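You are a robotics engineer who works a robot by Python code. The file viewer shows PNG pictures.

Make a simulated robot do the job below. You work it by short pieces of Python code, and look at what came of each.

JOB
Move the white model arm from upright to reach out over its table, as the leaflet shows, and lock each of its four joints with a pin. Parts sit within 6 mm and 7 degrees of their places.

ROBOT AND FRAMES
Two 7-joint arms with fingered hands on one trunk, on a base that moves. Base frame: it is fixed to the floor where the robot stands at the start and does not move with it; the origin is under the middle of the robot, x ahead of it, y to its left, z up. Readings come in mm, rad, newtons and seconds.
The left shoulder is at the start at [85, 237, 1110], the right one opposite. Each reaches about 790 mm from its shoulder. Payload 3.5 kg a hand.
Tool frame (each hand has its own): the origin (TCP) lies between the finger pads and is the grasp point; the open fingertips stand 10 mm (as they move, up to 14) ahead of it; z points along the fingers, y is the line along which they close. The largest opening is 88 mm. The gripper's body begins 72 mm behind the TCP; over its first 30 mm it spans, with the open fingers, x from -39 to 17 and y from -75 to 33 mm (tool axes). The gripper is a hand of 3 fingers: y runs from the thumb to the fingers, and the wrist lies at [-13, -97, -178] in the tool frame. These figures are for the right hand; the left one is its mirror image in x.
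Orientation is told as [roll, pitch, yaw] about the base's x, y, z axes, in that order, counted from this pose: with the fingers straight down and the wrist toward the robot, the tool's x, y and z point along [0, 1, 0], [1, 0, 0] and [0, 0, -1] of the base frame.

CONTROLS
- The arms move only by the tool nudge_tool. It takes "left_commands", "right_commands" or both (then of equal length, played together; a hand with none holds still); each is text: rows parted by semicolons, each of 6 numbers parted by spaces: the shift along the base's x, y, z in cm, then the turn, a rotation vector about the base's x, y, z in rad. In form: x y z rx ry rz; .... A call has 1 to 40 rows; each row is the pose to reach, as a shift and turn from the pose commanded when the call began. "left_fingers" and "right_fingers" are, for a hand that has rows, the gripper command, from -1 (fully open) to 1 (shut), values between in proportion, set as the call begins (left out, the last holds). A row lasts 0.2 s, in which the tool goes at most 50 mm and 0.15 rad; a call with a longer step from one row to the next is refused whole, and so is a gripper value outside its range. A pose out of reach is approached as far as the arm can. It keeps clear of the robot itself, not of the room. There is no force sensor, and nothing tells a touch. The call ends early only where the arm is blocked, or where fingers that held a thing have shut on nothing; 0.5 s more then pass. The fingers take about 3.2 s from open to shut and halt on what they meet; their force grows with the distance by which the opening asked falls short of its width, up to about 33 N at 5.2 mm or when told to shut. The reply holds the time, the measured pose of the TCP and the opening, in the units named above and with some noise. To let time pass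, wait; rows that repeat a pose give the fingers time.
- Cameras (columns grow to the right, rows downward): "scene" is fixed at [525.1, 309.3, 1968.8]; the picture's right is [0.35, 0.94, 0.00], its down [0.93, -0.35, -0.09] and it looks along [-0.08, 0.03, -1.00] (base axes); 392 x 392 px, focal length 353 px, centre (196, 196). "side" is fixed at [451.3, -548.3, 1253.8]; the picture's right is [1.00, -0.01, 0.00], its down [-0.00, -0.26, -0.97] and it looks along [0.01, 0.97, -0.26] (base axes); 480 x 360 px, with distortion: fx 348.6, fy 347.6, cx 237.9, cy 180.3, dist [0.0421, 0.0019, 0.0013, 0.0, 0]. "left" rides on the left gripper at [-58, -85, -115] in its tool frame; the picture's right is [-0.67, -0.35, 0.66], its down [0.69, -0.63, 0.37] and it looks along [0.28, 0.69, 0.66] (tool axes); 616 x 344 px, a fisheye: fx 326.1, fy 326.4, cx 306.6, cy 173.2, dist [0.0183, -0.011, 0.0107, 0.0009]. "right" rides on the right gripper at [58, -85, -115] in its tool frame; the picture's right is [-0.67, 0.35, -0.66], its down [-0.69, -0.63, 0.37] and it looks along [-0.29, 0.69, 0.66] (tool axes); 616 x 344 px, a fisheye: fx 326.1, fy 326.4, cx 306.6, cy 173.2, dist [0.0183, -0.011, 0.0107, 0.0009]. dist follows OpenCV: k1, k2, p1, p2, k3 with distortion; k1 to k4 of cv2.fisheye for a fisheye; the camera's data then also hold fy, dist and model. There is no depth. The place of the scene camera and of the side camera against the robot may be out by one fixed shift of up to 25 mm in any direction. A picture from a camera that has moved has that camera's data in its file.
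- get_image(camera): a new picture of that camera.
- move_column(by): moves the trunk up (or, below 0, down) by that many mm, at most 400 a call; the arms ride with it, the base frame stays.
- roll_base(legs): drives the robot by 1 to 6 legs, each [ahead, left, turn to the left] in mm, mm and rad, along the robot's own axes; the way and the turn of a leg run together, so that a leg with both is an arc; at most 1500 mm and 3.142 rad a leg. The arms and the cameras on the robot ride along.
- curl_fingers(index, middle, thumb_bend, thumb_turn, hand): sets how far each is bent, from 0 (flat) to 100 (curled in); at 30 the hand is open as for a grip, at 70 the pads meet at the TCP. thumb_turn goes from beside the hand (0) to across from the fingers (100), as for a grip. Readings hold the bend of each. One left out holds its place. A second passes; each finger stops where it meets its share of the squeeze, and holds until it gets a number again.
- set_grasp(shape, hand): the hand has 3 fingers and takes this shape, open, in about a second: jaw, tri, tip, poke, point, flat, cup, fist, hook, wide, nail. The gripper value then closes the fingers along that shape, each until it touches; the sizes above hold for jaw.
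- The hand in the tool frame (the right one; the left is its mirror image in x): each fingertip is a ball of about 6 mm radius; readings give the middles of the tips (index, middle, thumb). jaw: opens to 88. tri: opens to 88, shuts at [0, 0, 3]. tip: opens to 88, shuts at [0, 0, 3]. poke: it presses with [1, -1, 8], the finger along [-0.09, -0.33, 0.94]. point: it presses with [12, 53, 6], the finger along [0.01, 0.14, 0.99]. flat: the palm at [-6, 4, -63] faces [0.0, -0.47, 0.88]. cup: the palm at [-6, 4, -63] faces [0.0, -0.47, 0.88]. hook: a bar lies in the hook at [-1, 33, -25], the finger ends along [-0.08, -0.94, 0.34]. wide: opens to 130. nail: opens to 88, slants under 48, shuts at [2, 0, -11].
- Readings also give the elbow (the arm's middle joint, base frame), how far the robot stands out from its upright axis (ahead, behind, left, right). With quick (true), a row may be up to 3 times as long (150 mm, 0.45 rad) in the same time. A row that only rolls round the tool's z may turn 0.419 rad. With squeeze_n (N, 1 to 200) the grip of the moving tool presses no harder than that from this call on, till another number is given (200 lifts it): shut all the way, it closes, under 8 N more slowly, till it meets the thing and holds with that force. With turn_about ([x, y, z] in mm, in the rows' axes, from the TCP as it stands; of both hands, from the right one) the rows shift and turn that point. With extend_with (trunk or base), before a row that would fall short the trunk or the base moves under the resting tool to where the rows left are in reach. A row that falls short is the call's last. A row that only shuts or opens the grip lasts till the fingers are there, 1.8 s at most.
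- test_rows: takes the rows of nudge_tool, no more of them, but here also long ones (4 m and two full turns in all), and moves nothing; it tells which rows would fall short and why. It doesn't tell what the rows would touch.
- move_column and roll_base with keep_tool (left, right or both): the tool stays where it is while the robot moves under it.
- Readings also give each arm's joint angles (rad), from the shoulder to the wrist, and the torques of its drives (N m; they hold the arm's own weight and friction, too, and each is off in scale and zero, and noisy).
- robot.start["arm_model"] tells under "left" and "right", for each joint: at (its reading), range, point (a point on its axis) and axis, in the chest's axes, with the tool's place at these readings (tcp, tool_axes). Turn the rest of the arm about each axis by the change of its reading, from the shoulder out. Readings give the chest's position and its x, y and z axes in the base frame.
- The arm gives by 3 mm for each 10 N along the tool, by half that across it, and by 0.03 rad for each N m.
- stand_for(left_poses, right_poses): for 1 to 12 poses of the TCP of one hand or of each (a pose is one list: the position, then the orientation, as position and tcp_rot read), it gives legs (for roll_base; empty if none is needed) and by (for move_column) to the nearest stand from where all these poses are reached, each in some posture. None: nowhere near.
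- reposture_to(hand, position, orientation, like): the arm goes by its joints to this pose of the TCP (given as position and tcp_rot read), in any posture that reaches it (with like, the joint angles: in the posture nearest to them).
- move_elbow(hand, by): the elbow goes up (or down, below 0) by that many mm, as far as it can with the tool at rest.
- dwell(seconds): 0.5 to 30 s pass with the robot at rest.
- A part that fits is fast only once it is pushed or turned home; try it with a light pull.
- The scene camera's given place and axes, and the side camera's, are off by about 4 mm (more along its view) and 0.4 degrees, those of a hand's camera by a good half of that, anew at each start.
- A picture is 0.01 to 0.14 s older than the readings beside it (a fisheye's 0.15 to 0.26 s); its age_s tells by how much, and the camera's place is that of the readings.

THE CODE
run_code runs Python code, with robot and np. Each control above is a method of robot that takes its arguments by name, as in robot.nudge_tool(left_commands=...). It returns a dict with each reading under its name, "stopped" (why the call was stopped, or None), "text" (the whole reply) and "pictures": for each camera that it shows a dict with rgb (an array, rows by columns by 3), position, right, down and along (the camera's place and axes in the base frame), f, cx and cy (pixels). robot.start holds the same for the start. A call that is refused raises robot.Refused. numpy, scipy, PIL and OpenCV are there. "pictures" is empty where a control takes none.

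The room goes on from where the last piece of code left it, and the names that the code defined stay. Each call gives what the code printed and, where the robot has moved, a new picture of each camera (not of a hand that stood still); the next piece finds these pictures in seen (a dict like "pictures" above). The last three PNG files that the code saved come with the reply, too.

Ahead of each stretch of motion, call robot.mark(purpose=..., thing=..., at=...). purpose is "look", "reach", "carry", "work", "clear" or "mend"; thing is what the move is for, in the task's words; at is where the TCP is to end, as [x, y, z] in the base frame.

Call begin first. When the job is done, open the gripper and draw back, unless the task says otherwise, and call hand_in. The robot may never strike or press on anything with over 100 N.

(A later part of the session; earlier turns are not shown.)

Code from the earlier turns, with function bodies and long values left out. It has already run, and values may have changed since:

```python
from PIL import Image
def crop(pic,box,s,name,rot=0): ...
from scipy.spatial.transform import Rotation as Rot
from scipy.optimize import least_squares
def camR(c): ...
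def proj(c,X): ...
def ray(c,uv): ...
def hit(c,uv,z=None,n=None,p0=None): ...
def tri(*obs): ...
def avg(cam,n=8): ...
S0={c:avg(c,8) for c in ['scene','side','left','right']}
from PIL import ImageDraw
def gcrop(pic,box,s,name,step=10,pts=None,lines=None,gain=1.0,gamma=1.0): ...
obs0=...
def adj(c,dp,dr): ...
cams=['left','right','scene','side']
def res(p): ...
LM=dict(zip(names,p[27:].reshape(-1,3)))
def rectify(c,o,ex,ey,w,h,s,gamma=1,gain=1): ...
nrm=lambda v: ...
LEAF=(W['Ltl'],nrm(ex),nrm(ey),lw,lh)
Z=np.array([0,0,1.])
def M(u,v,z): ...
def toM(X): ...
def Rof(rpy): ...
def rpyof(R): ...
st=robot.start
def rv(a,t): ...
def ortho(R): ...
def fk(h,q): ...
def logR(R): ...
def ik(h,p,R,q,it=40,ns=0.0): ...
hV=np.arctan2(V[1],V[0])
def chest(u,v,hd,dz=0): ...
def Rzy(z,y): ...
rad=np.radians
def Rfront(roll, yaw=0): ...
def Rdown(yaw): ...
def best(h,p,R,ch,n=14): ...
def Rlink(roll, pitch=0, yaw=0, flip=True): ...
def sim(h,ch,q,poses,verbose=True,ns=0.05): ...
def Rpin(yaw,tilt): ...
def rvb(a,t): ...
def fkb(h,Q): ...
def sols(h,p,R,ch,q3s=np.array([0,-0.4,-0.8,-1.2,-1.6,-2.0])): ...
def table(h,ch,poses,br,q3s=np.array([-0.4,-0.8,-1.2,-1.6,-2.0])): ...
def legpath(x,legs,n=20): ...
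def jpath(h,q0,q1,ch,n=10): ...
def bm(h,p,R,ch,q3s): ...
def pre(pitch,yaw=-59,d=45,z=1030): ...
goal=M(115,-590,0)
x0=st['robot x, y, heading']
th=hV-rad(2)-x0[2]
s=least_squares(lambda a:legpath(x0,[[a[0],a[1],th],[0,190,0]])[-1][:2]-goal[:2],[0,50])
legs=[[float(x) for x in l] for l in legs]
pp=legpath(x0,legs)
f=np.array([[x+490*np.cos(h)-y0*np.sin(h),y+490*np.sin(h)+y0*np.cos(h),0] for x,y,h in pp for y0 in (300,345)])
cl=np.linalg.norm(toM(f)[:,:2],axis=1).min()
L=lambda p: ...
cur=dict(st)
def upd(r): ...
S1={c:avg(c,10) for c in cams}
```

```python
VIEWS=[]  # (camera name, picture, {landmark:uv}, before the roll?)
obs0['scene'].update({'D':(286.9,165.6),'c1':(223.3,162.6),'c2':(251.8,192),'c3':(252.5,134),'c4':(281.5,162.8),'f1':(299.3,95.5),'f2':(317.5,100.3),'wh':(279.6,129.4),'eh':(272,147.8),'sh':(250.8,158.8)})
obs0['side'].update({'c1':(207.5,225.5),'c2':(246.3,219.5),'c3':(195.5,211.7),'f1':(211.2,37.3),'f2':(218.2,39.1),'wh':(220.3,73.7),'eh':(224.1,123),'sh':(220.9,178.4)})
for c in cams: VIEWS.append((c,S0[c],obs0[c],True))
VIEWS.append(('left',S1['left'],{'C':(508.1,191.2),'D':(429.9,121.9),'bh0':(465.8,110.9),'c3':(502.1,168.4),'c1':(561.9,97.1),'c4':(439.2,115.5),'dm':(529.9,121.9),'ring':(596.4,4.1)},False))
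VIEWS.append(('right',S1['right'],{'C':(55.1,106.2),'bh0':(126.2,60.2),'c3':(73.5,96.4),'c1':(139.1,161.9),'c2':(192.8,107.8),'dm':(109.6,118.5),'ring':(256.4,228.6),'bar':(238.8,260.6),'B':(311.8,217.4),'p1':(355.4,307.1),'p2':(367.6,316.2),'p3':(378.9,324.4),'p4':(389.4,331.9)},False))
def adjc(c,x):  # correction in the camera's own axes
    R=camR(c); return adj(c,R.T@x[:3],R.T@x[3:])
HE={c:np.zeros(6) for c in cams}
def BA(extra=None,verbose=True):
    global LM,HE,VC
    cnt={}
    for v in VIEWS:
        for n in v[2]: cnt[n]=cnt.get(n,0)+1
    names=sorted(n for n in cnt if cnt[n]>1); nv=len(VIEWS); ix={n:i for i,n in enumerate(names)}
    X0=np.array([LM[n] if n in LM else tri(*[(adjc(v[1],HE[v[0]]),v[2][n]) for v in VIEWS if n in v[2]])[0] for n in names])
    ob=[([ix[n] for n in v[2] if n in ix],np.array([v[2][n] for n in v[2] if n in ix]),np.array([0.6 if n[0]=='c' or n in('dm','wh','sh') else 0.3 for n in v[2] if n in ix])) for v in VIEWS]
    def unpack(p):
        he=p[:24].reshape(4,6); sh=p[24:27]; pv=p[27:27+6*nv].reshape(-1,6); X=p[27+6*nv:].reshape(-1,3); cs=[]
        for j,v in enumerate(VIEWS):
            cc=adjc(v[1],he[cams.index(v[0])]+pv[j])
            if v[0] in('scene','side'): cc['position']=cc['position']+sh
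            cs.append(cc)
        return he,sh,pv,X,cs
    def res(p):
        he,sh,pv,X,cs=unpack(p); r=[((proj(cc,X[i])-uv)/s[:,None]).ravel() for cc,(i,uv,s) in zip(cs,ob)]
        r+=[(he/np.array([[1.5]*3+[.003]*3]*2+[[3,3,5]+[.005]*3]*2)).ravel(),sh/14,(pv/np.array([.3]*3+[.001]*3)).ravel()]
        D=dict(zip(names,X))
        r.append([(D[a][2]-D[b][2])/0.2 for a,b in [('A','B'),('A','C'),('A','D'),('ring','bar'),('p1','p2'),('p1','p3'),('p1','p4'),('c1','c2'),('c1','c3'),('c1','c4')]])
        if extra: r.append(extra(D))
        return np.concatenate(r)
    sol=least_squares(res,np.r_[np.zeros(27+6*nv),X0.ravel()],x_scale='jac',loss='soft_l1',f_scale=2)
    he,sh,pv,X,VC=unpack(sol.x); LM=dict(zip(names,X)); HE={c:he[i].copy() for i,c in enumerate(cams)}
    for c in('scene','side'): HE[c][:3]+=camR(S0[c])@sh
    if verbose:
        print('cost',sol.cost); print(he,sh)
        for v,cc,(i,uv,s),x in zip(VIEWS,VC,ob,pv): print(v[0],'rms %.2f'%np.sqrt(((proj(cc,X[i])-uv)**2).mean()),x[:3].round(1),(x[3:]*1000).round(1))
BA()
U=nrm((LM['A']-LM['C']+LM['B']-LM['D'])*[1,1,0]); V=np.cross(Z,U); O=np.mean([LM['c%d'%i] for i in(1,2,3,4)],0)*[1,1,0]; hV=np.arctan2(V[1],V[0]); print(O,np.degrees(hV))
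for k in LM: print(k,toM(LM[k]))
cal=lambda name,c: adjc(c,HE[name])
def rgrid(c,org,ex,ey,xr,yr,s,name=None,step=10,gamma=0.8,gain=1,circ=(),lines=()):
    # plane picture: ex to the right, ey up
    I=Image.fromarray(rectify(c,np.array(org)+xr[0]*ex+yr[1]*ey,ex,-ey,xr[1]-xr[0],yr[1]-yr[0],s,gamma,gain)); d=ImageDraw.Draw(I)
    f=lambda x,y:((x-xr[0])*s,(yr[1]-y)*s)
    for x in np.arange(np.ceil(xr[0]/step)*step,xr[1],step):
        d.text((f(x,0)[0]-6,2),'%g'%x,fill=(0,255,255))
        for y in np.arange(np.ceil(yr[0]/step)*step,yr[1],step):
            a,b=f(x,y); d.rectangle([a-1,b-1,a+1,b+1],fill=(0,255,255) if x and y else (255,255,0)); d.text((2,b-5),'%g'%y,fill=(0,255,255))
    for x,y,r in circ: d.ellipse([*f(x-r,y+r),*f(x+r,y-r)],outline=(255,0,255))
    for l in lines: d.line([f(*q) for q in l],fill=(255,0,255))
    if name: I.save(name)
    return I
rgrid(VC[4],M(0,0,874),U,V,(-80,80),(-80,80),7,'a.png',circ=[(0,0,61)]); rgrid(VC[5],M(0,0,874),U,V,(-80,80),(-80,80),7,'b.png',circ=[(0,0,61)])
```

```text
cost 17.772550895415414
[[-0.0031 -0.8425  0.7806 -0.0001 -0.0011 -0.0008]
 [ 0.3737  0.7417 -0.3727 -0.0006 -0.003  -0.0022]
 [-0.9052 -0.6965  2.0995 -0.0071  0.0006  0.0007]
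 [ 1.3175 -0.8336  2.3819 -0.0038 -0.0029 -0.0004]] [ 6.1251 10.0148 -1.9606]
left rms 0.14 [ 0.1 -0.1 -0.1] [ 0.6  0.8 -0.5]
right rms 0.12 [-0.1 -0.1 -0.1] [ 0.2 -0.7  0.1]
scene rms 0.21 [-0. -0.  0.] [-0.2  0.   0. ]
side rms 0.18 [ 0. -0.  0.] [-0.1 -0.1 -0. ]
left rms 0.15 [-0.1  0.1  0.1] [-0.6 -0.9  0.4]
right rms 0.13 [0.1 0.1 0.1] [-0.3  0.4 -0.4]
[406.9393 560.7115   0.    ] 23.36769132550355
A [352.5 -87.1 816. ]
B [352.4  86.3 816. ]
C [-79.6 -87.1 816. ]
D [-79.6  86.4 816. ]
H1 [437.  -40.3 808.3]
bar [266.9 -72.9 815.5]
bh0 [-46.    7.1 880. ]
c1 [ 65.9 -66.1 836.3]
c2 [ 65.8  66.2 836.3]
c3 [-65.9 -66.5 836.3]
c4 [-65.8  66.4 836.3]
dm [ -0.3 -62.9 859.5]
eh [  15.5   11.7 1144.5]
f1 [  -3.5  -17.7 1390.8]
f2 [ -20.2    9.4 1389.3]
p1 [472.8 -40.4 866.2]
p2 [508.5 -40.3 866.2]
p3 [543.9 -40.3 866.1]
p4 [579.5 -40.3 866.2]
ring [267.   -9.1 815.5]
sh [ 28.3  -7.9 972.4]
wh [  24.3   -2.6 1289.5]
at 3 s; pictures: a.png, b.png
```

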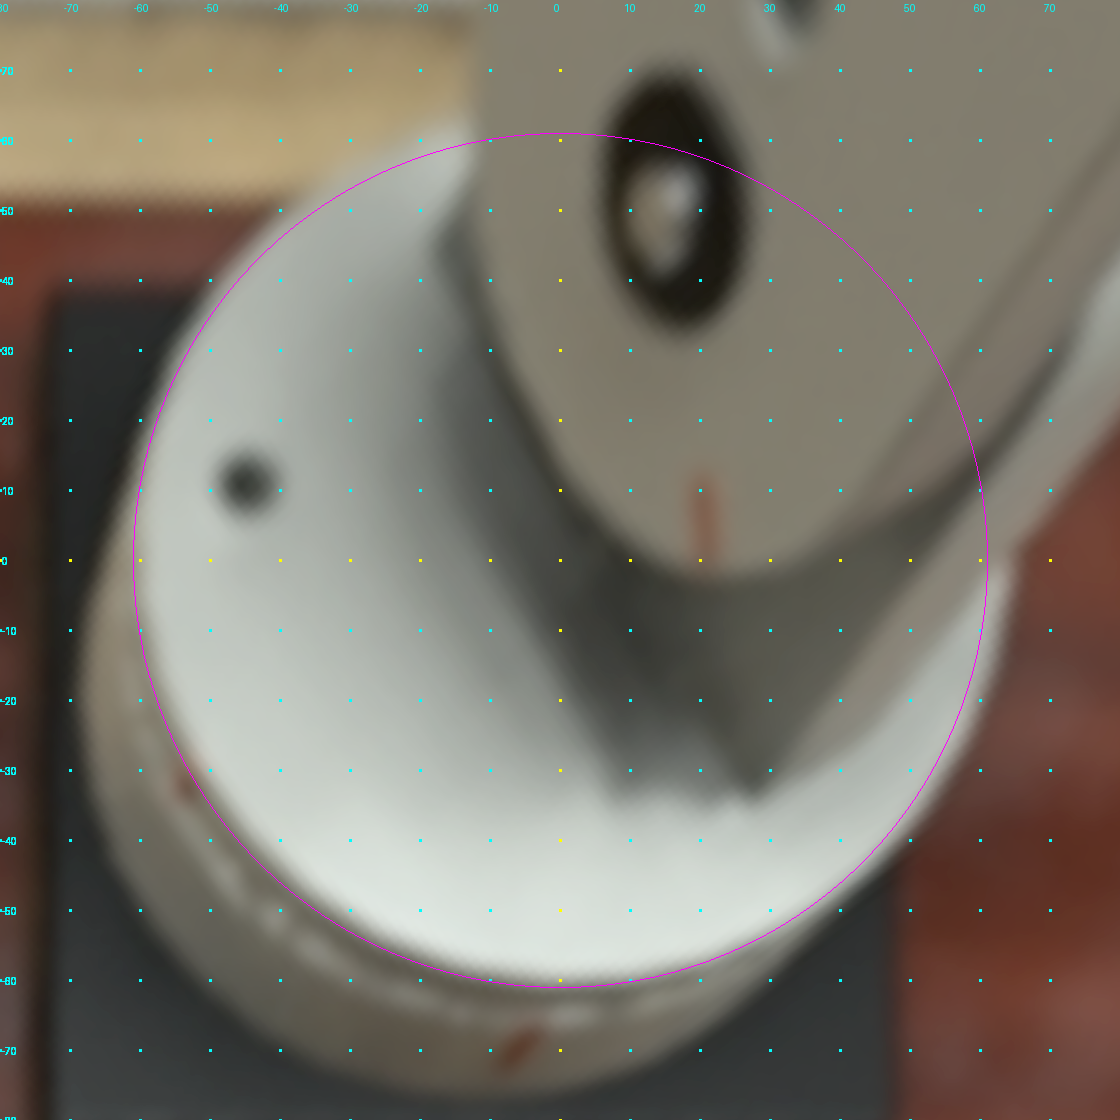

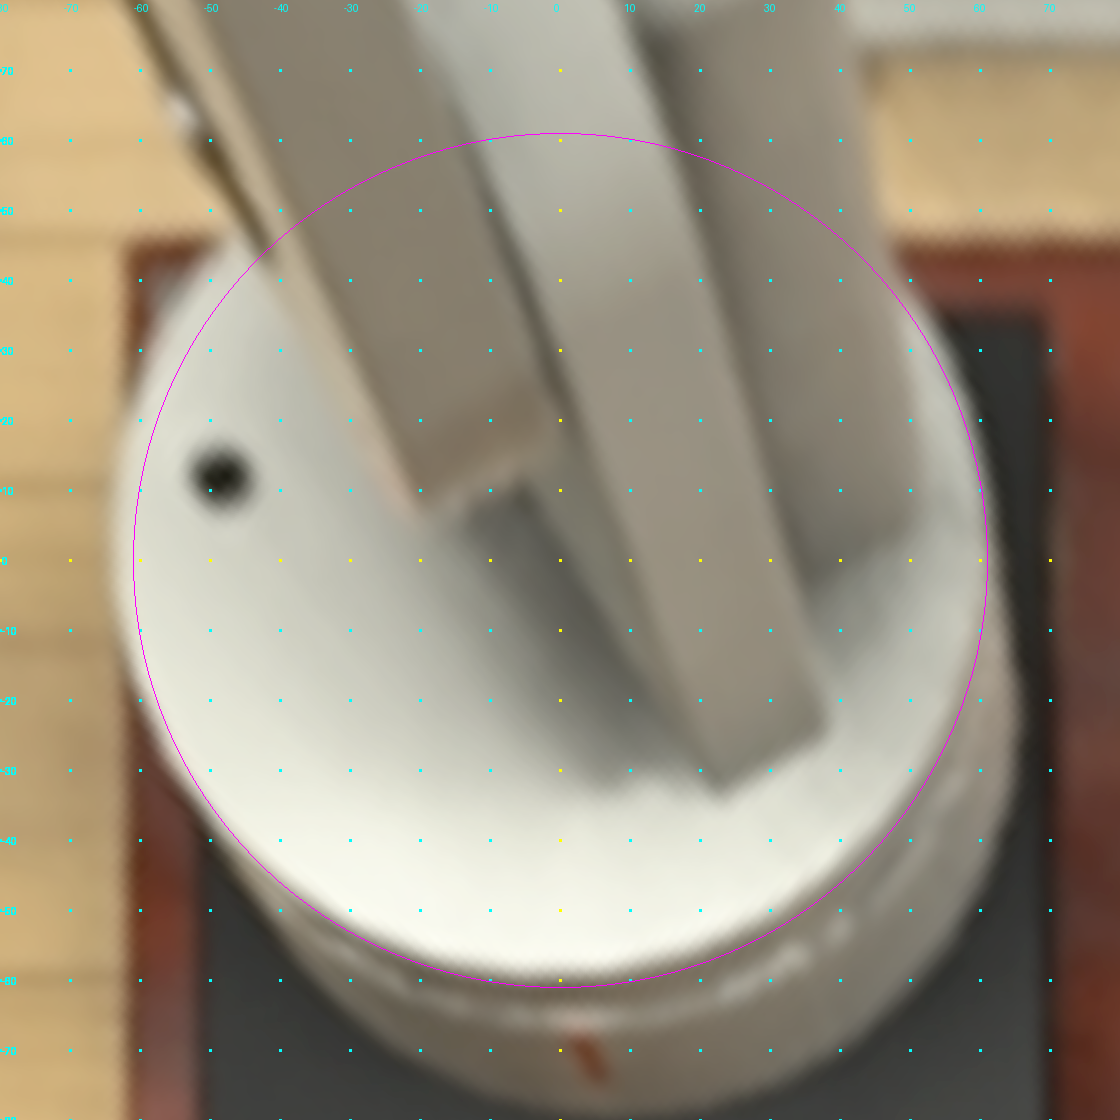

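```python
def cyl(c,uv,r=62.5):
    d=ray(c,uv); o=c['position']-O; a=d[:2]@d[:2]; b=2*o[:2]@d[:2]; t=(-b-np.sqrt(b*b-4*a*(o[:2]@o[:2]-r*r)))/(2*a); p=o+t*d
    return np.degrees(np.arctan2(p@V,p@U))%360,p[2]
def blob(c,uv,rad_,kind='dark'):
    a=c['rgb'].astype(float); uv=np.array(uv,float)
    g={'dark':-a.mean(2),'bright':a.mean(2),'red':a[...,0]-(a[...,1]+a[...,2])/2}[kind]
    yy,xx=np.mgrid[:g.shape[0],:g.shape[1]]
    for i in range(4):
        d=np.hypot(xx-uv[0],yy-uv[1]); bg=np.median(g[(d>rad_)&(d<rad_+1.5)]); w=(g-bg)*(d<=rad_); w=np.clip(w-0.3*w.max(),0,None); uv=np.array([(w*xx).sum(),(w*yy).sum()])/w.sum()
    return uv
print(cyl(VC[4],blob(VC[4],(483.6,132.8),4,'red')),cyl(VC[4],blob(VC[4],(529.9,121.9),5,'red')),cyl(VC[5],blob(VC[5],(109.6,118.5),5,'red')))
a0=rad(-59); U1=rv(Z,a0)@U; V1=rv(Z,a0)@V
rgrid(VC[4],O-17.5*V1,U1,Z,(-50,50),(905,1030),9,'a.png')
rgrid(VC[5],O+30*U1,V1,Z,(-50,50),(905,1030),9,'b.png')
rgrid(cal('side',S1['side']),O+17.5*V1,-U1,Z,(-70,70),(900,1410),3,'c.png',step=20,gamma=1)
```

```text
(np.float64(210.52222399643583), np.float64(874.5939878992006)) (np.float64(269.84247405713836), np.float64(858.4022902016483)) (np.float64(269.8514226455352), np.float64(859.4669262207981))
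at 3 s; pictures: a.png, b.png, c.png
```

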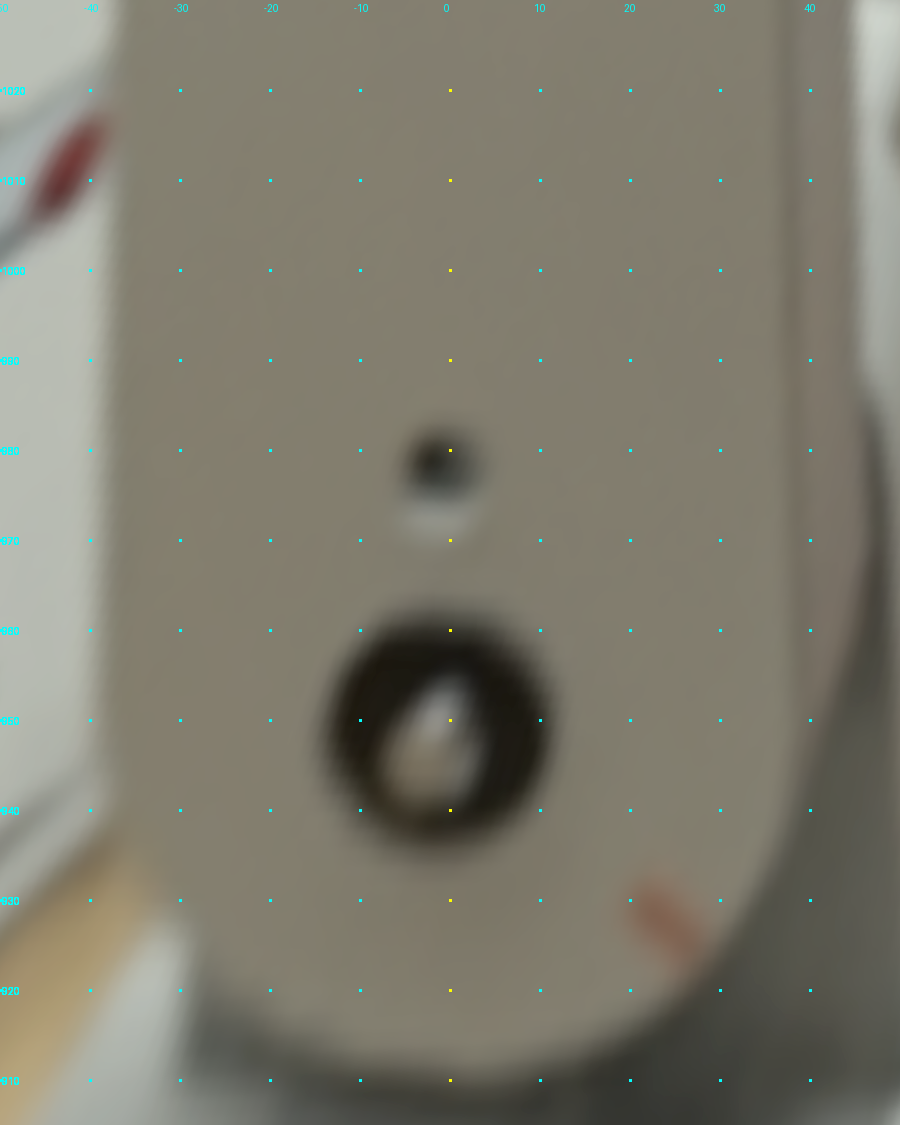

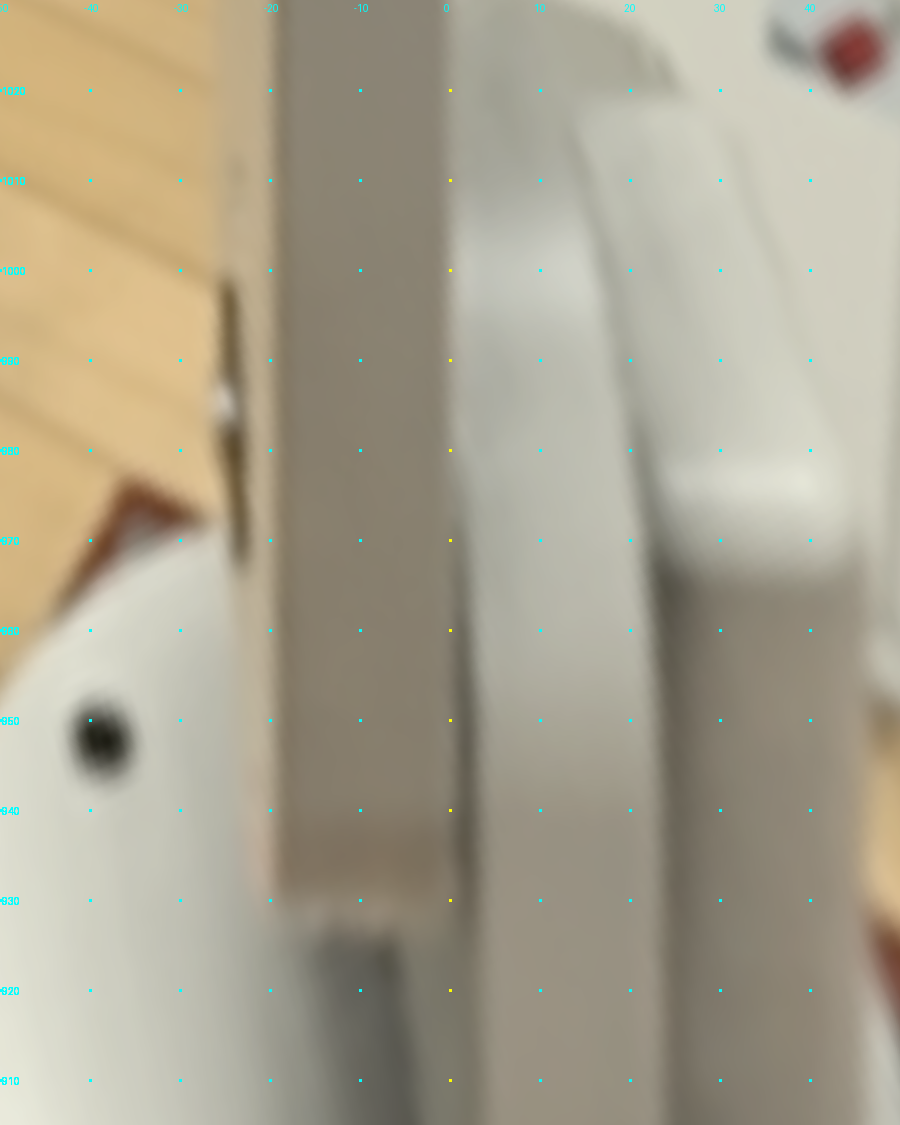

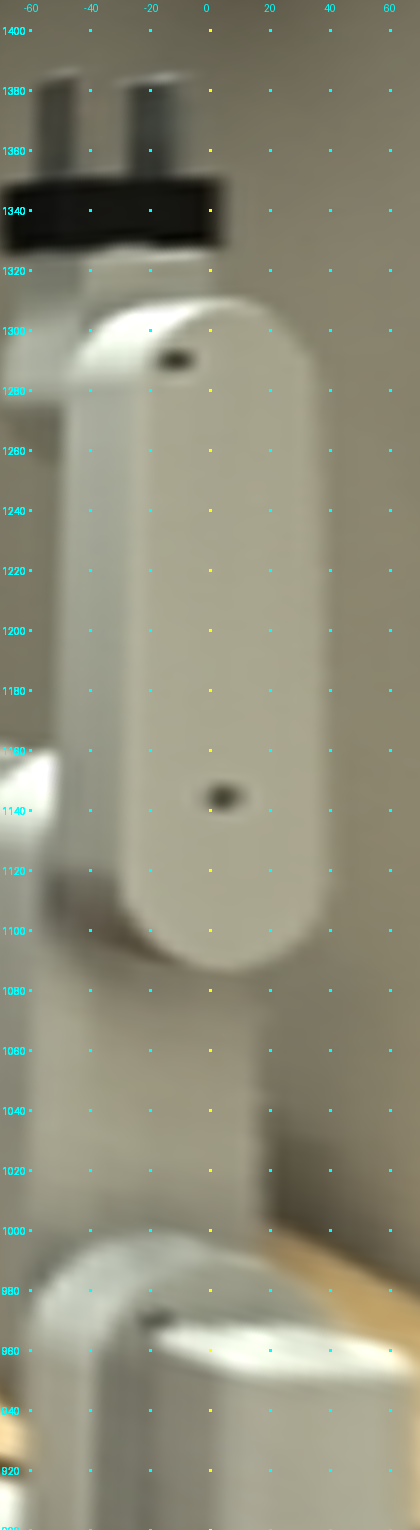

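```python
def pose(h): return np.array(cur[h+'_position'],float),Rof(cur[h+'_tcp_rot'])
def chnow(): return np.array(cur['chest position'],float),ortho(np.array(cur['chest axes']).T)
def qnow(h): return np.array(cur[h+'_joint angles'])
def show(h):
    p,R=pose(h); print(h,toM(p),'z',(toM(O+1000*R[:,2])/1000).round(3),'y',(toM(O+1000*R[:,1])/1000).round(3),'open',cur[h+'_opening'],'q',cur[h+'_joint angles'],'elb',toM(cur[h+'_elbow']).round()); print('   tips',cur[h+'_fingertips'],'bend',cur[h+'_bend'],'tq',cur[h+'_joint torques'])
def dens(p0,R0_,wps,step=40,ang=0.13):
    out=[]
    for w in wps:
        p,R=w[:2]; s=w[2] if len(w)>2 else step; dr=logR(R@R0_.T); n=int(np.ceil(max(np.linalg.norm(p-p0)/s,np.linalg.norm(dr)/ang,1e-6)))
        out+=[(p0+(p-p0)*k/n,Rot.from_rotvec(dr*k/n).as_matrix()@R0_) for k in range(1,n+1)]; p0,R0_=p,R
    return out
def rows(p0,R0_,ps): return '; '.join(' '.join(['%.3f'%x for x in (p-p0)/10]+['%.4f'%x for x in logR(R@R0_.T)]) for p,R in ps)
robot.mark(purpose='reach',thing='white model arm',at=L(M(-12,-7,1030)))
r=upd(robot.move_column(by=80)); print(r['text'])
a0=-59.3
def basegrasp(a,back=0,z=1030,pitch=30):
    R=Rlink(0,pitch,a); return O+z*Z-13.5*(rv(Z,rad(a))@V)-back*R[:,2],R
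p,R=pose('left'); ps=dens(p,R,[basegrasp(a0,45),basegrasp(a0)]+[basegrasp(a) for a in np.linspace(a0,0,9)[1:]],ang=0.14); print(len(ps))
print(robot.test_rows(left_commands=rows(p,R,ps))['text'])
ch=chnow(); table('left',ch,[('pre',*basegrasp(a0,45)),('g',*basegrasp(a0)),('g30',*basegrasp(-30)),('g0',*basegrasp(0))],-1,np.array([0.5,0.3,0.1,-0.1,-0.3]))
qL=sols('left',*basegrasp(a0,45),ch,np.array([0.1]))[(-1,0.1)][1]; print(qL); jpath('left',qnow('left'),qL,ch)
```

```text
t 4.9 stopped: None
t: 4.9
left_position: [191.1, 679.1, 1202.1]
left_tcp_rot: [0.004, 0.004, 0.37]
left_opening: 87.6
left_shape: jaw
left_bend: [30.0, 30.0, 30.0, 97.0]
left_fingertips: [[-4.5, 49.8, 2.4], [9.4, 49.6, 2.8], [-1.0, -49.6, 1.3]]
left_joint angles: [1.225, 1.709, -0.557, 2.107, 2.117, -1.74, 1.344]
left_joint torques: [7.17, 6.23, 5.4, -2.39, -0.36, 0.07, 0.12]
left_elbow: [-152.3, 759.6, 1281.8]
right_position: [300.8, 334.6, 1201.7]
right_tcp_rot: [0.002, 0.004, 0.368]
right_opening: 87.7
right_shape: jaw
right_bend: [30.0, 30.0, 30.0, 97.0]
right_fingertips: [[4.7, 48.9, 2.3], [-8.9, 50.1, 3.1], [0.1, -50.4, 0.6]]
right_joint angles: [2.26, 0.969, -1.471, 2.089, -2.082, 1.714, -2.042]
right_joint torques: [9.61, 3.19, 4.08, -2.51, -0.21, -0.1, 0.02]
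right_elbow: [284.2, 6.7, 1406.9]
trunk travel left (down, up): [-268.0, 186.0]
robot x, y, heading: [-91.9, 224.0, 0.37]
stands out: [492.0, 262.0, 588.0, 398.0]
chest position: [-90.0, 227.6, 1192.3]
chest axes: [[0.9281, 0.3598, -0.0955], [-0.3615, 0.9324, -0.001], [0.0886, 0.0355, 0.9954]]
29
every row is in reach
left fingertips at the last pose, as now bent (base frame): [[413.0, 509.0, 1029.0], [420.0, 512.0, 1041.0], [375.0, 601.0, 1034.0]]
pre    |                          |   0.4 1.2  2.6 -2.7 -1.2 |   0.5 1.2  2.6 -2.4 -1.5 |   0.6 1.2  2.6 -2.2 -1.7 |   0.7 1.2  2.7 -2.0 -1.8 
g      | ! 0.2 1.1  2.5 -3.0 -1.2 |   0.3 1.1  2.4 -2.6 -1.4 |   0.4 1.1  2.4 -2.3 -1.6 |   0.5 1.1  2.5 -2.1 -1.7 |   0.6 1.1  2.6 -2.0 -1.9 
g30    |  -0.0 1.6  1.8 -2.3 -1.3 |   0.1 1.6  1.8 -2.0 -1.4 |   0.3 1.6  1.8 -1.8 -1.5 |   0.5 1.6  1.9 -1.5 -1.5 |   0.7 1.6  2.0 -1.2 -1.6 
g0     | !-0.4 2.0  1.0 -1.9 -1.4 |  -0.2 2.0  1.0 -1.8 -1.3 |   0.1 2.0  1.1 -1.6 -1.1 |   0.3 2.0  1.1 -1.4 -1.0 |   0.6 2.0  1.1 -1.2 -0.8 
[ 0.9187  0.4918  0.1     1.1926  2.5654 -2.3981 -1.4866]
[-194. -153. 1206.] z [  -0.   -0. -100.] y [  4. 100.  -0.] wr [-210. -249. 1384.] el [-402. -436. 1282.]
[-187. -139. 1204.] z [  -9.   -1. -100.] y [30. 95. -4.] wr [-211. -225. 1386.] el [-396. -407. 1263.]
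[-180. -124. 1200.] z [-16.   2. -99.] y [55. 83. -8.] wr [-214. -201. 1385.] el [-387. -380. 1242.]
[-172. -108. 1194.] z [-19.   8. -98.] y [ 75.  65. -10.] wr [-219. -176. 1379.] el [-375. -355. 1218.]
[-164.  -92. 1183.] z [-18.  16. -97.] y [ 90.  42. -10.] wr [-225. -150. 1367.] el [-360. -334. 1193.]
[-154.  -75. 1168.] z [-11.  26. -96.] y [98. 16. -7.] wr [-231. -124. 1349.] el [-343. -316. 1167.]
[-140.  -59. 1150.] z [  1.  35. -94.] y [ 99. -11.  -4.] wr [-236.  -98. 1324.] el [-322. -302. 1141.]
[-123.  -45. 1128.] z [ 17.  42. -89.] y [ 93. -37.   0.] wr [-239.  -74. 1292.] el [-300. -292. 1115.]
[-101.  -34. 1104.] z [ 36.  46. -81.] y [ 81. -58.   3.] wr [-238.  -52. 1252.] el [-275. -286. 1089.]
[ -75.  -28. 1078.] z [ 56.  47. -68.] y [ 66. -75.   3.] wr [-233.  -33. 1205.] el [-249. -283. 1064.]
[ -45.  -27. 1052.] z [ 74.  44. -50.] y [ 51. -86.   0.] wr [-222.  -19. 1152.] el [-221. -284. 1041.]
at 5 s; pictures: scene, right, left, side
```

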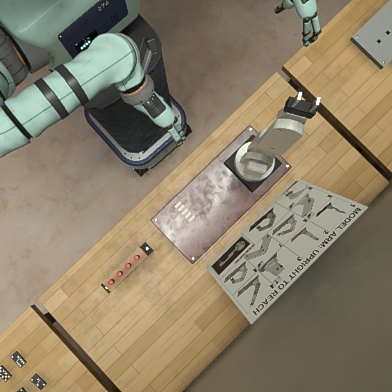

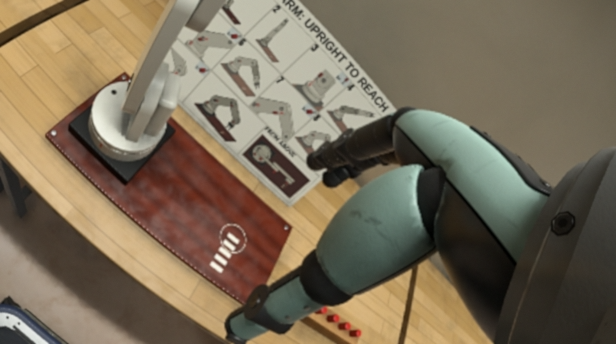

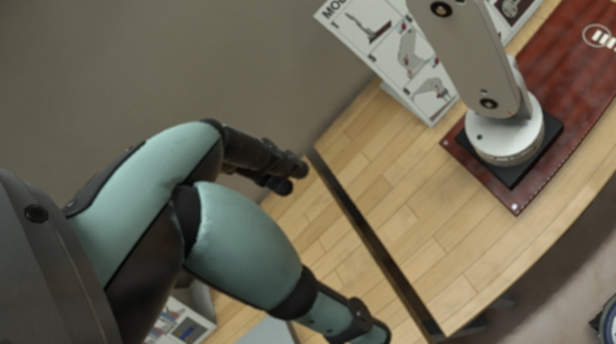

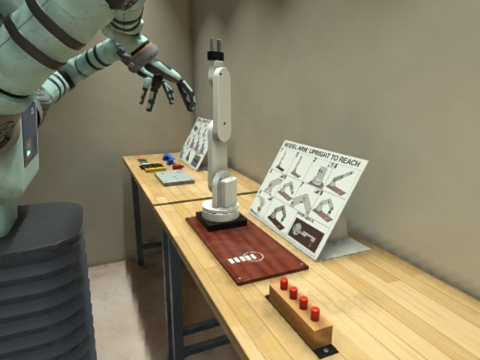

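```python
S2={c:avg(c,10) for c in ['left','right']}
KIND={'A':('bright',6),'B':('bright',6),'C':('bright',6),'D':('bright',6),'H1':('bright',6),'bh0':('dark',7),'dm':('red',6)}
def addview(name,pic,keys,extra={}):
    c=cal(name,pic); o=dict(extra)
    for k in keys:
        kind,r=KIND[k]; uv=proj(c,LM[k])[0]; u2=blob(c,uv,max(3.5,r*c['f']/np.linalg.norm(LM[k]-c['position'])),kind); o[k]=tuple(u2); print(name,k,u2.round(1),(u2-uv).round(1))
    VIEWS.append((name,pic,o,False))
addview('left',S2['left'],['C','D','bh0','dm']); addview('right',S2['right'],['C','B','bh0','dm']); BA()
for k in ['A','C','D','bh0','dm','p1','p4']: print(k,toM(LM[k]))
U1=rv(Z,rad(a0))@U; V1=rv(Z,rad(a0))@V
rgrid(VC[6],O-20*V1,U1,Z,(-50,50),(905,1150),6,'a.png')
rgrid(VC[7],O+36*U1,V1,Z,(-50,50),(905,1150),6,'b.png')
```

```text
left C [514.  206.3] [-0.9 -0.2]
left D [445.3 142.4] [-0.3  0.4]
left bh0 [479.  136.7] [-1.   0.2]
left dm [534.4 147.7] [-1.1  0.3]
right C [ 53.2 132.7] [ 0.6 -0.2]
right B [285.5 227.8] [-0.8  0.2]
right bh0 [113.5  91.7] [0.6 0. ]
right dm [100.6 144.9] [ 0.8 -0.1]
cost 24.10764744307413
[[-0.045  -0.7782  0.7892 -0.0002  0.0002 -0.0006]
 [ 0.2383  0.8856 -0.5777 -0.0008 -0.0032 -0.0026]
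 [-0.9357 -0.6071  2.1999 -0.0072  0.0002  0.0012]
 [ 1.2236 -0.8743  2.5861 -0.0039 -0.0027 -0.0003]] [ 5.6955 10.5035 -2.4088]
left rms 0.15 [ 0.1 -0.1 -0.1] [ 0.4  0.6 -0.5]
right rms 0.11 [-0.1 -0.  -0.1] [ 0.  -0.7  0.1]
scene rms 0.20 [-0. -0.  0.] [-0.2  0.   0. ]
side rms 0.18 [ 0. -0.  0.] [-0.1 -0.1 -0. ]
left rms 0.19 [-0.2  0.1  0.2] [-0.7 -1.6  0.5]
right rms 0.15 [0.1 0.1 0.3] [-0.4  0.5  0.2]
left rms 0.16 [ 0.1 -0.  -0.1] [ 0.2  0.8 -0.1]
right rms 0.29 [ 0.  -0.  -0.2] [ 0.3 -0.1 -0.5]
A [352.4 -87.5 815.6]
C [-79.6 -87.  815.6]
D [-79.6  85.8 815.7]
bh0 [-46.1   7.5 879.1]
dm [ -0.2 -62.5 858.4]
p1 [472.7 -40.9 866.1]
p4 [579.4 -40.8 866.1]
at 5 s; pictures: a.png, b.png
```

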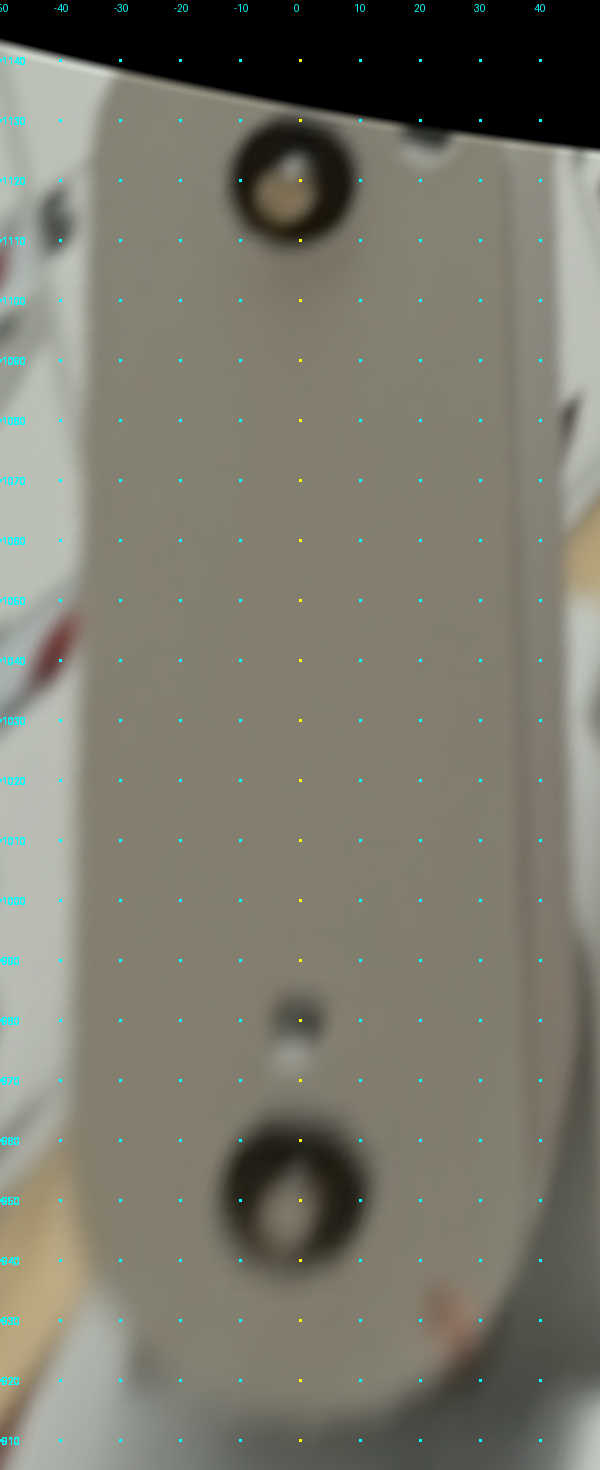

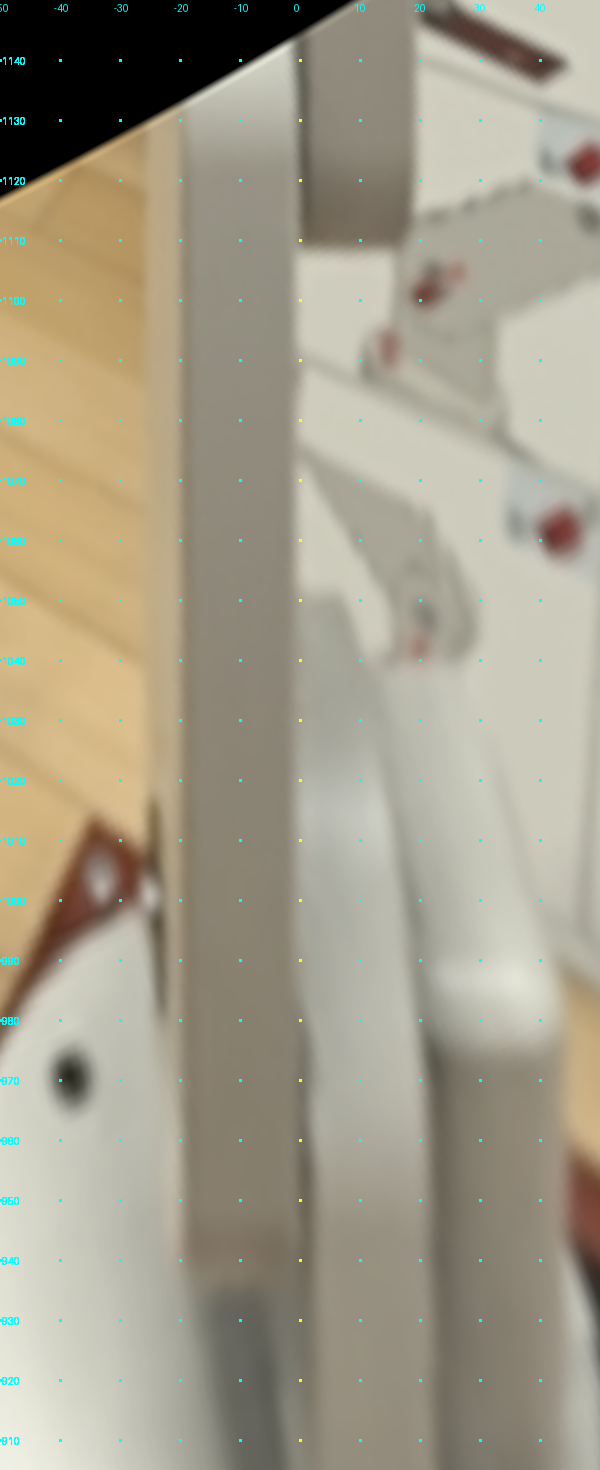

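```python
CMD={}
def go(left=None,right=None,lf=None,rf=None,base='meas',step=40,ang=0.13,test=False,**kw):
    a={}; ps={}; b={}
    for h,w in(('left',left),('right',right)):
        if w is not None:
            bb=base[h] if isinstance(base,dict) else base
            b[h]=pose(h) if bb=='meas' else CMD[h]; ps[h]=dens(*b[h],w,step,ang)
    n=max(len(v) for v in ps.values())
    for h in ps: ps[h]+=[ps[h][-1]]*(n-len(ps[h])); a[h+'_commands']=rows(*b[h],ps[h])
    if test:
        print(n,'rows:',robot.test_rows(**a)['text']); return ps
    if lf is not None: a['left_fingers']=lf
    if rf is not None: a['right_fingers']=rf
    r=upd(robot.nudge_tool(**a,**kw))
    for h in ps:
        CMD[h]=ps[h][-1]; show(h); p,R=pose(h); print('   off target',toM(O+p-CMD[h][0]),toM(O+1000*logR(R@CMD[h][1].T)),'rows',n)
    ex=[l for l in r['text'].split('\n') if not l.startswith(('t:','left_','right_','trunk','robot x','stands','chest'))]
    if ex: print(ex)
    return r
robot.mark(purpose='reach',thing='white model arm (upper arm), to turn its base',at=L(basegrasp(a0)[0]))
r=go(left=[basegrasp(a0,40)],ang=0.14)
```

```text
t 9.2 stopped: None
left [ -40.8  -23.4 1052.4] z [ 0.748  0.438 -0.499] y [ 0.507 -0.862  0.004] open 88.0 q [0.963, 0.782, -0.375, 1.206, 2.709, -1.913, -1.859] elb [-282. -291. 1084.]
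   tips [[-4.5, 49.8, 2.4], [9.4, 49.6, 2.8], [-1.0, -49.6, 1.3]] bend [30.0, 30.0, 30.0, 97.0] tq [12.87, 7.44, 4.54, 3.07, 0.24, 0.47, 0.14]
   off target [0.6 1.2 2.4] [-3.  -2.7 -4.1] rows 19
["left joints allow a turn about the tool's z of: [2.094, -2.793]"]
at 9 s; pictures: scene, left, side
```

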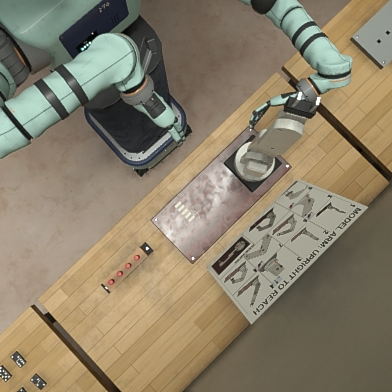

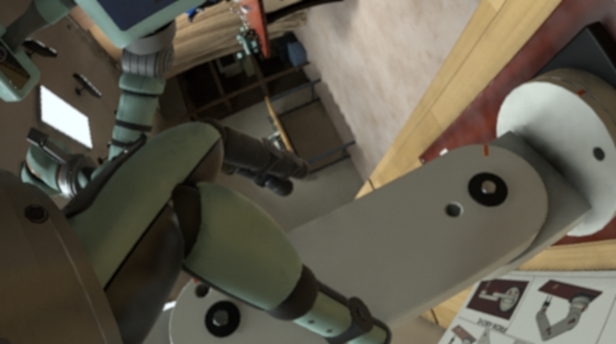

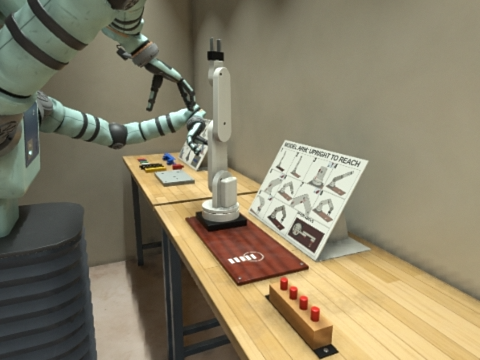

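```python
S3={c:avg(c,8) for c in ['left','right']}
c=cal('left',S3['left'])
rgrid(c,O-19*V1,U1,Z,(-50,50),(870,1000),9,'a.png',gamma=0.7)
rgrid(c,O-19*V1,U1,Z,(-50,50),(1020,1165),9,'b.png',gamma=0.6)
gcrop(cal('right',S3['right']),(60,0,260,170),5,'c.png')
u=blob(c,proj(c,LM['bh0'])[0],10); print(u,proj(c,LM['bh0']),toM(hit(c,u,879.1)))
```

```text
[598.495 153.436] [[589.6092 147.6713]] [-50.8  13.2 879.1]
at 9 s; pictures: a.png, b.png, c.png
```

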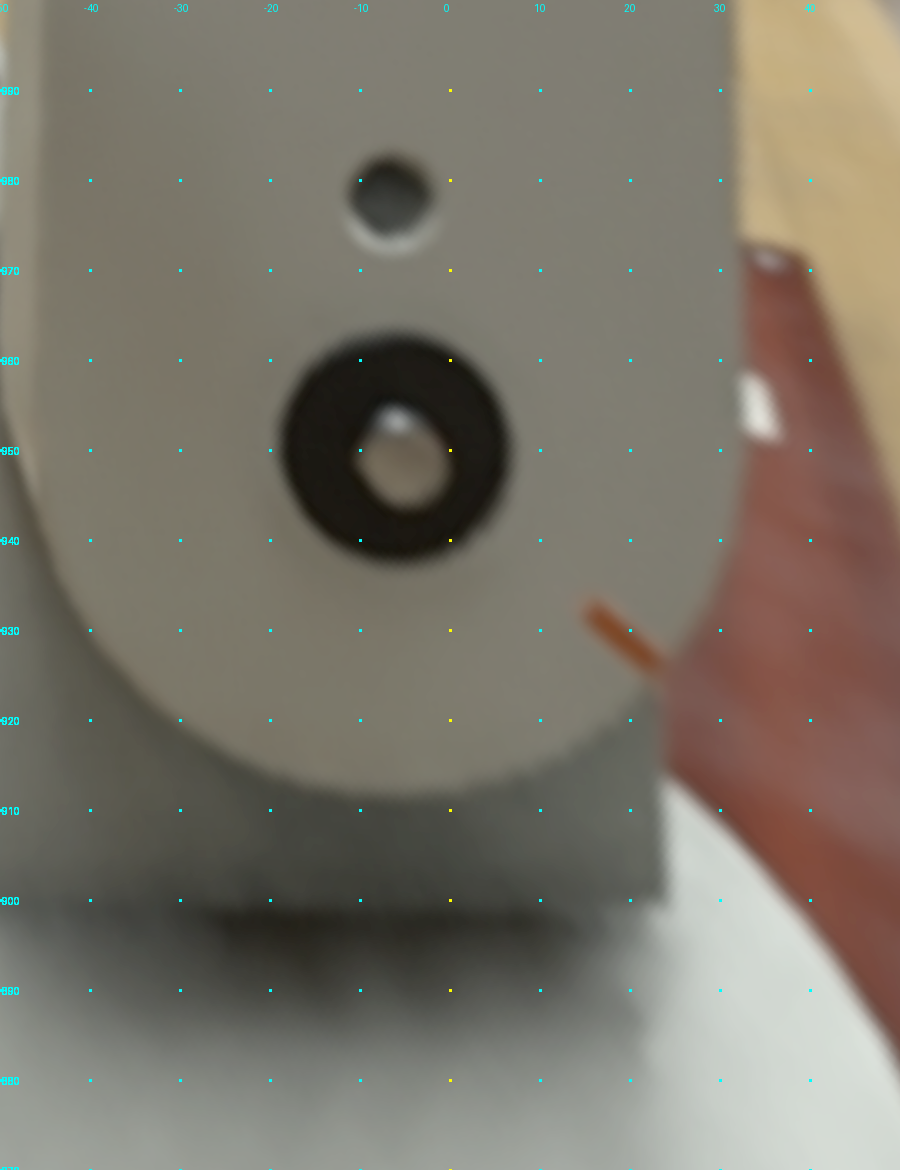

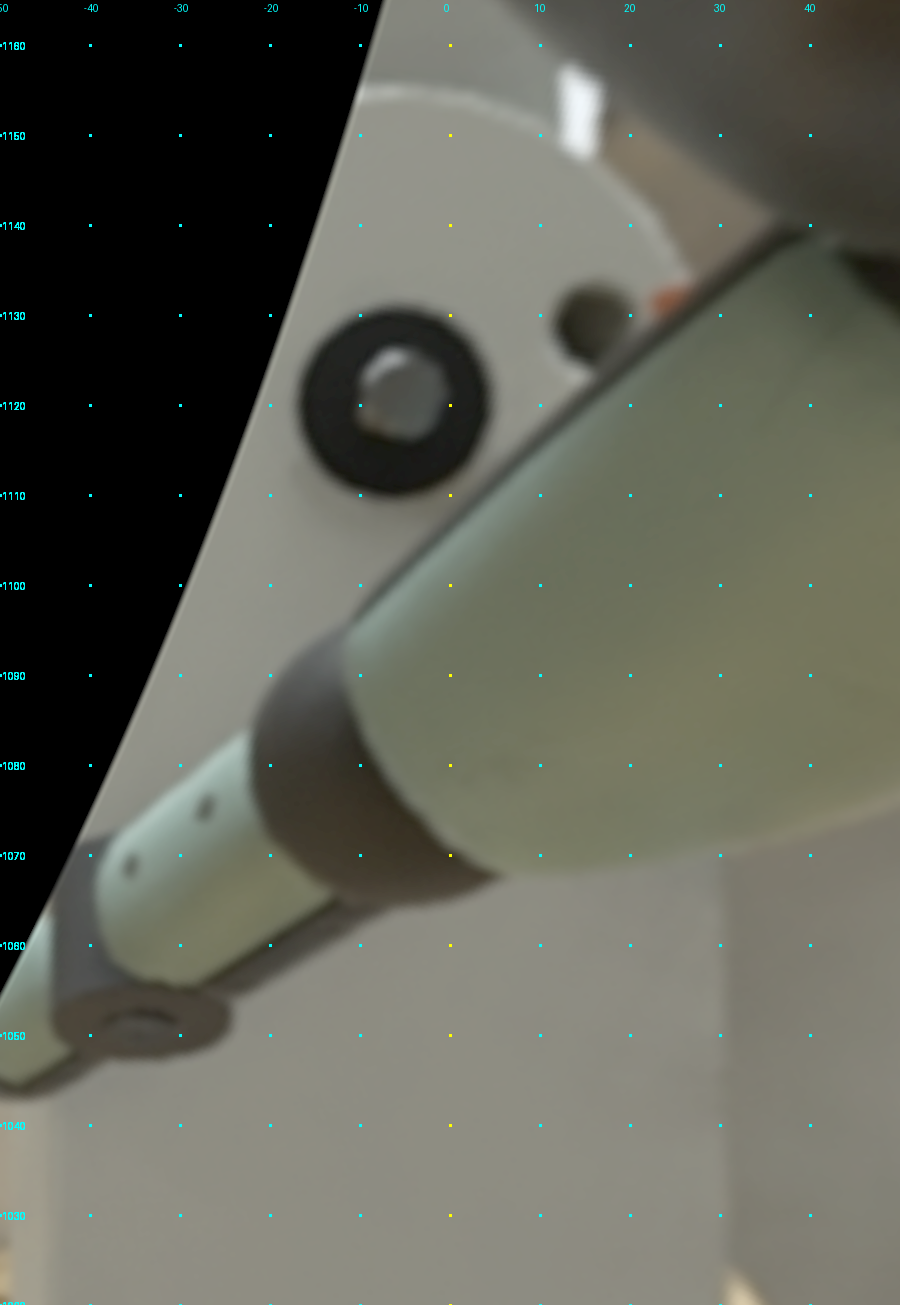

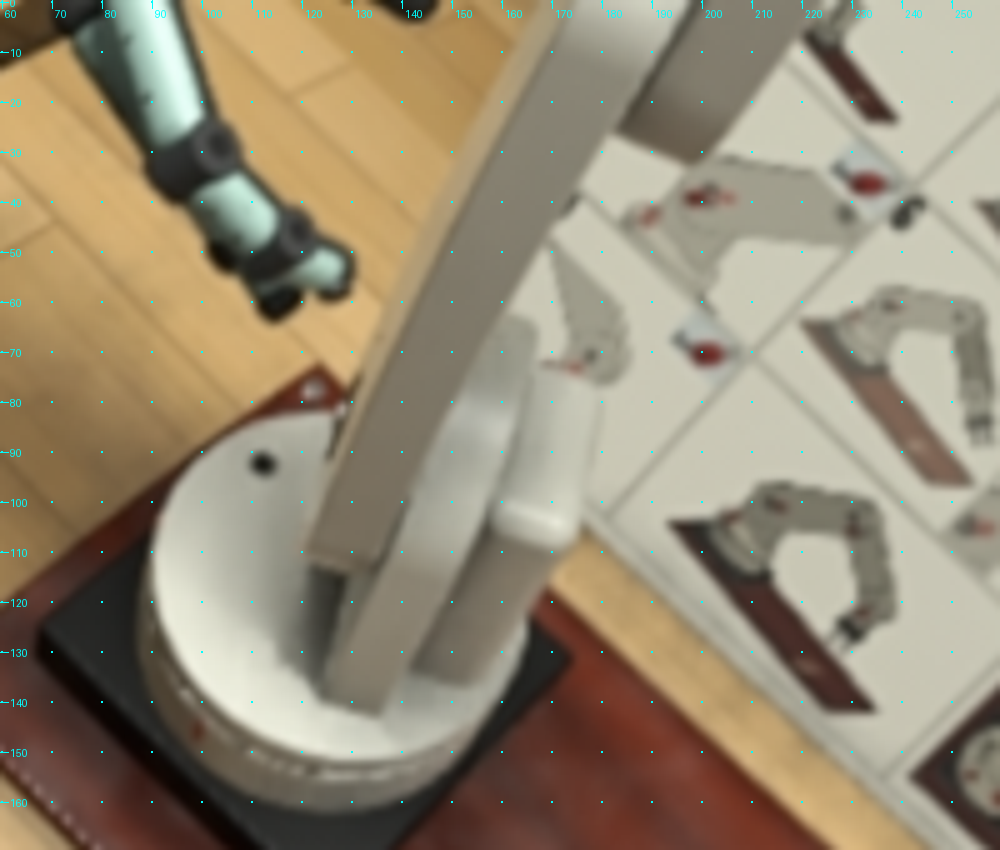

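```python
def tipsW(h):
    p,R=pose(h); return p+np.array(cur[h+'_fingertips'])@R.T
T=tipsW('left'); S3['scene']=avg('scene',6); S3['side']=avg('side',6)
def patch(c,X,w,s,pts=None,gamma=0.7,rad_=6,lines=None):
    uv=proj(c,X).mean(0); box=(int(uv[0]-w),int(uv[1]-w),int(uv[0]-w)+2*w,int(uv[1]-w)+2*w)
    gcrop(c,box,s,'/tmp/p.bmp',pts=X if pts is None else pts,gamma=gamma,lines=lines); I=Image.open('/tmp/p.bmp').copy(); d=ImageDraw.Draw(I)
    if rad_:
        for x in np.atleast_2d(X if pts is None else pts):
            u,v=proj(c,x)[0]; r=rad_*c['f']/np.linalg.norm(x-c['position'])*s; a,b=(u+.5-box[0])*s,(v+.5-box[1])*s; d.ellipse([a-r,b-r,a+r,b+r],outline=(255,255,0))
    return I
def hcat(ims,name):
    I=Image.new('RGB',(sum(i.width for i in ims),max(i.height for i in ims))); x=0
    for i in ims: I.paste(i,(x,0)); x+=i.width
    I.save(name)
hcat([patch(cal('right',S3['right']),T[:2],25,10),patch(cal('scene',S3['scene']),T,25,10),patch(cal('side',S3['side']),T,25,10)],'a.png')
hcat([patch(c,T[:2],35,10,gamma=0.5),patch(c,T[2:],35,10,gamma=0.5)],'b.png')
cr=cal('right',S3['right']); TR=tipsW('right'); hcat([patch(cr,TR[:2],35,10,gamma=0.5),patch(cr,TR[2:],35,10,gamma=0.5)],'c.png')
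for h in('left','right'):
    t,R,_,_=fk(h,qnow(h)); ch=chnow(); print(h,'model - reading',toM(O+ch[1]@t+ch[0]-pose(h)[0]),logR(ch[1]@R@pose(h)[1].T))
    p,R=pose(h); print(R.T@(S3[h]['position']-p),(camR(S3[h])@R).round(3))
print(proj(cr,LM['bh0']),blob(cr,(113,92),5))
```

```text
left model - reading [ 0.5 -3.6  3.5] [ 0.0013 -0.0011  0.0024]
[ -57.9117  -85.1059 -115.7943] [[-0.67  -0.35   0.655]
 [ 0.685 -0.63   0.365]
 [ 0.285  0.693  0.662]]
right model - reading [ 0.3 -2.   3.7] [ 0.0023 -0.0029  0.0023]
[  58.3153  -85.6685 -116.8271] [[-0.669  0.348 -0.656]
 [-0.686 -0.628  0.367]
 [-0.284  0.696  0.66 ]]
[[113.6404  92.8974]] [112.1841  92.3815]
at 9 s; pictures: a.png, b.png, c.png
```

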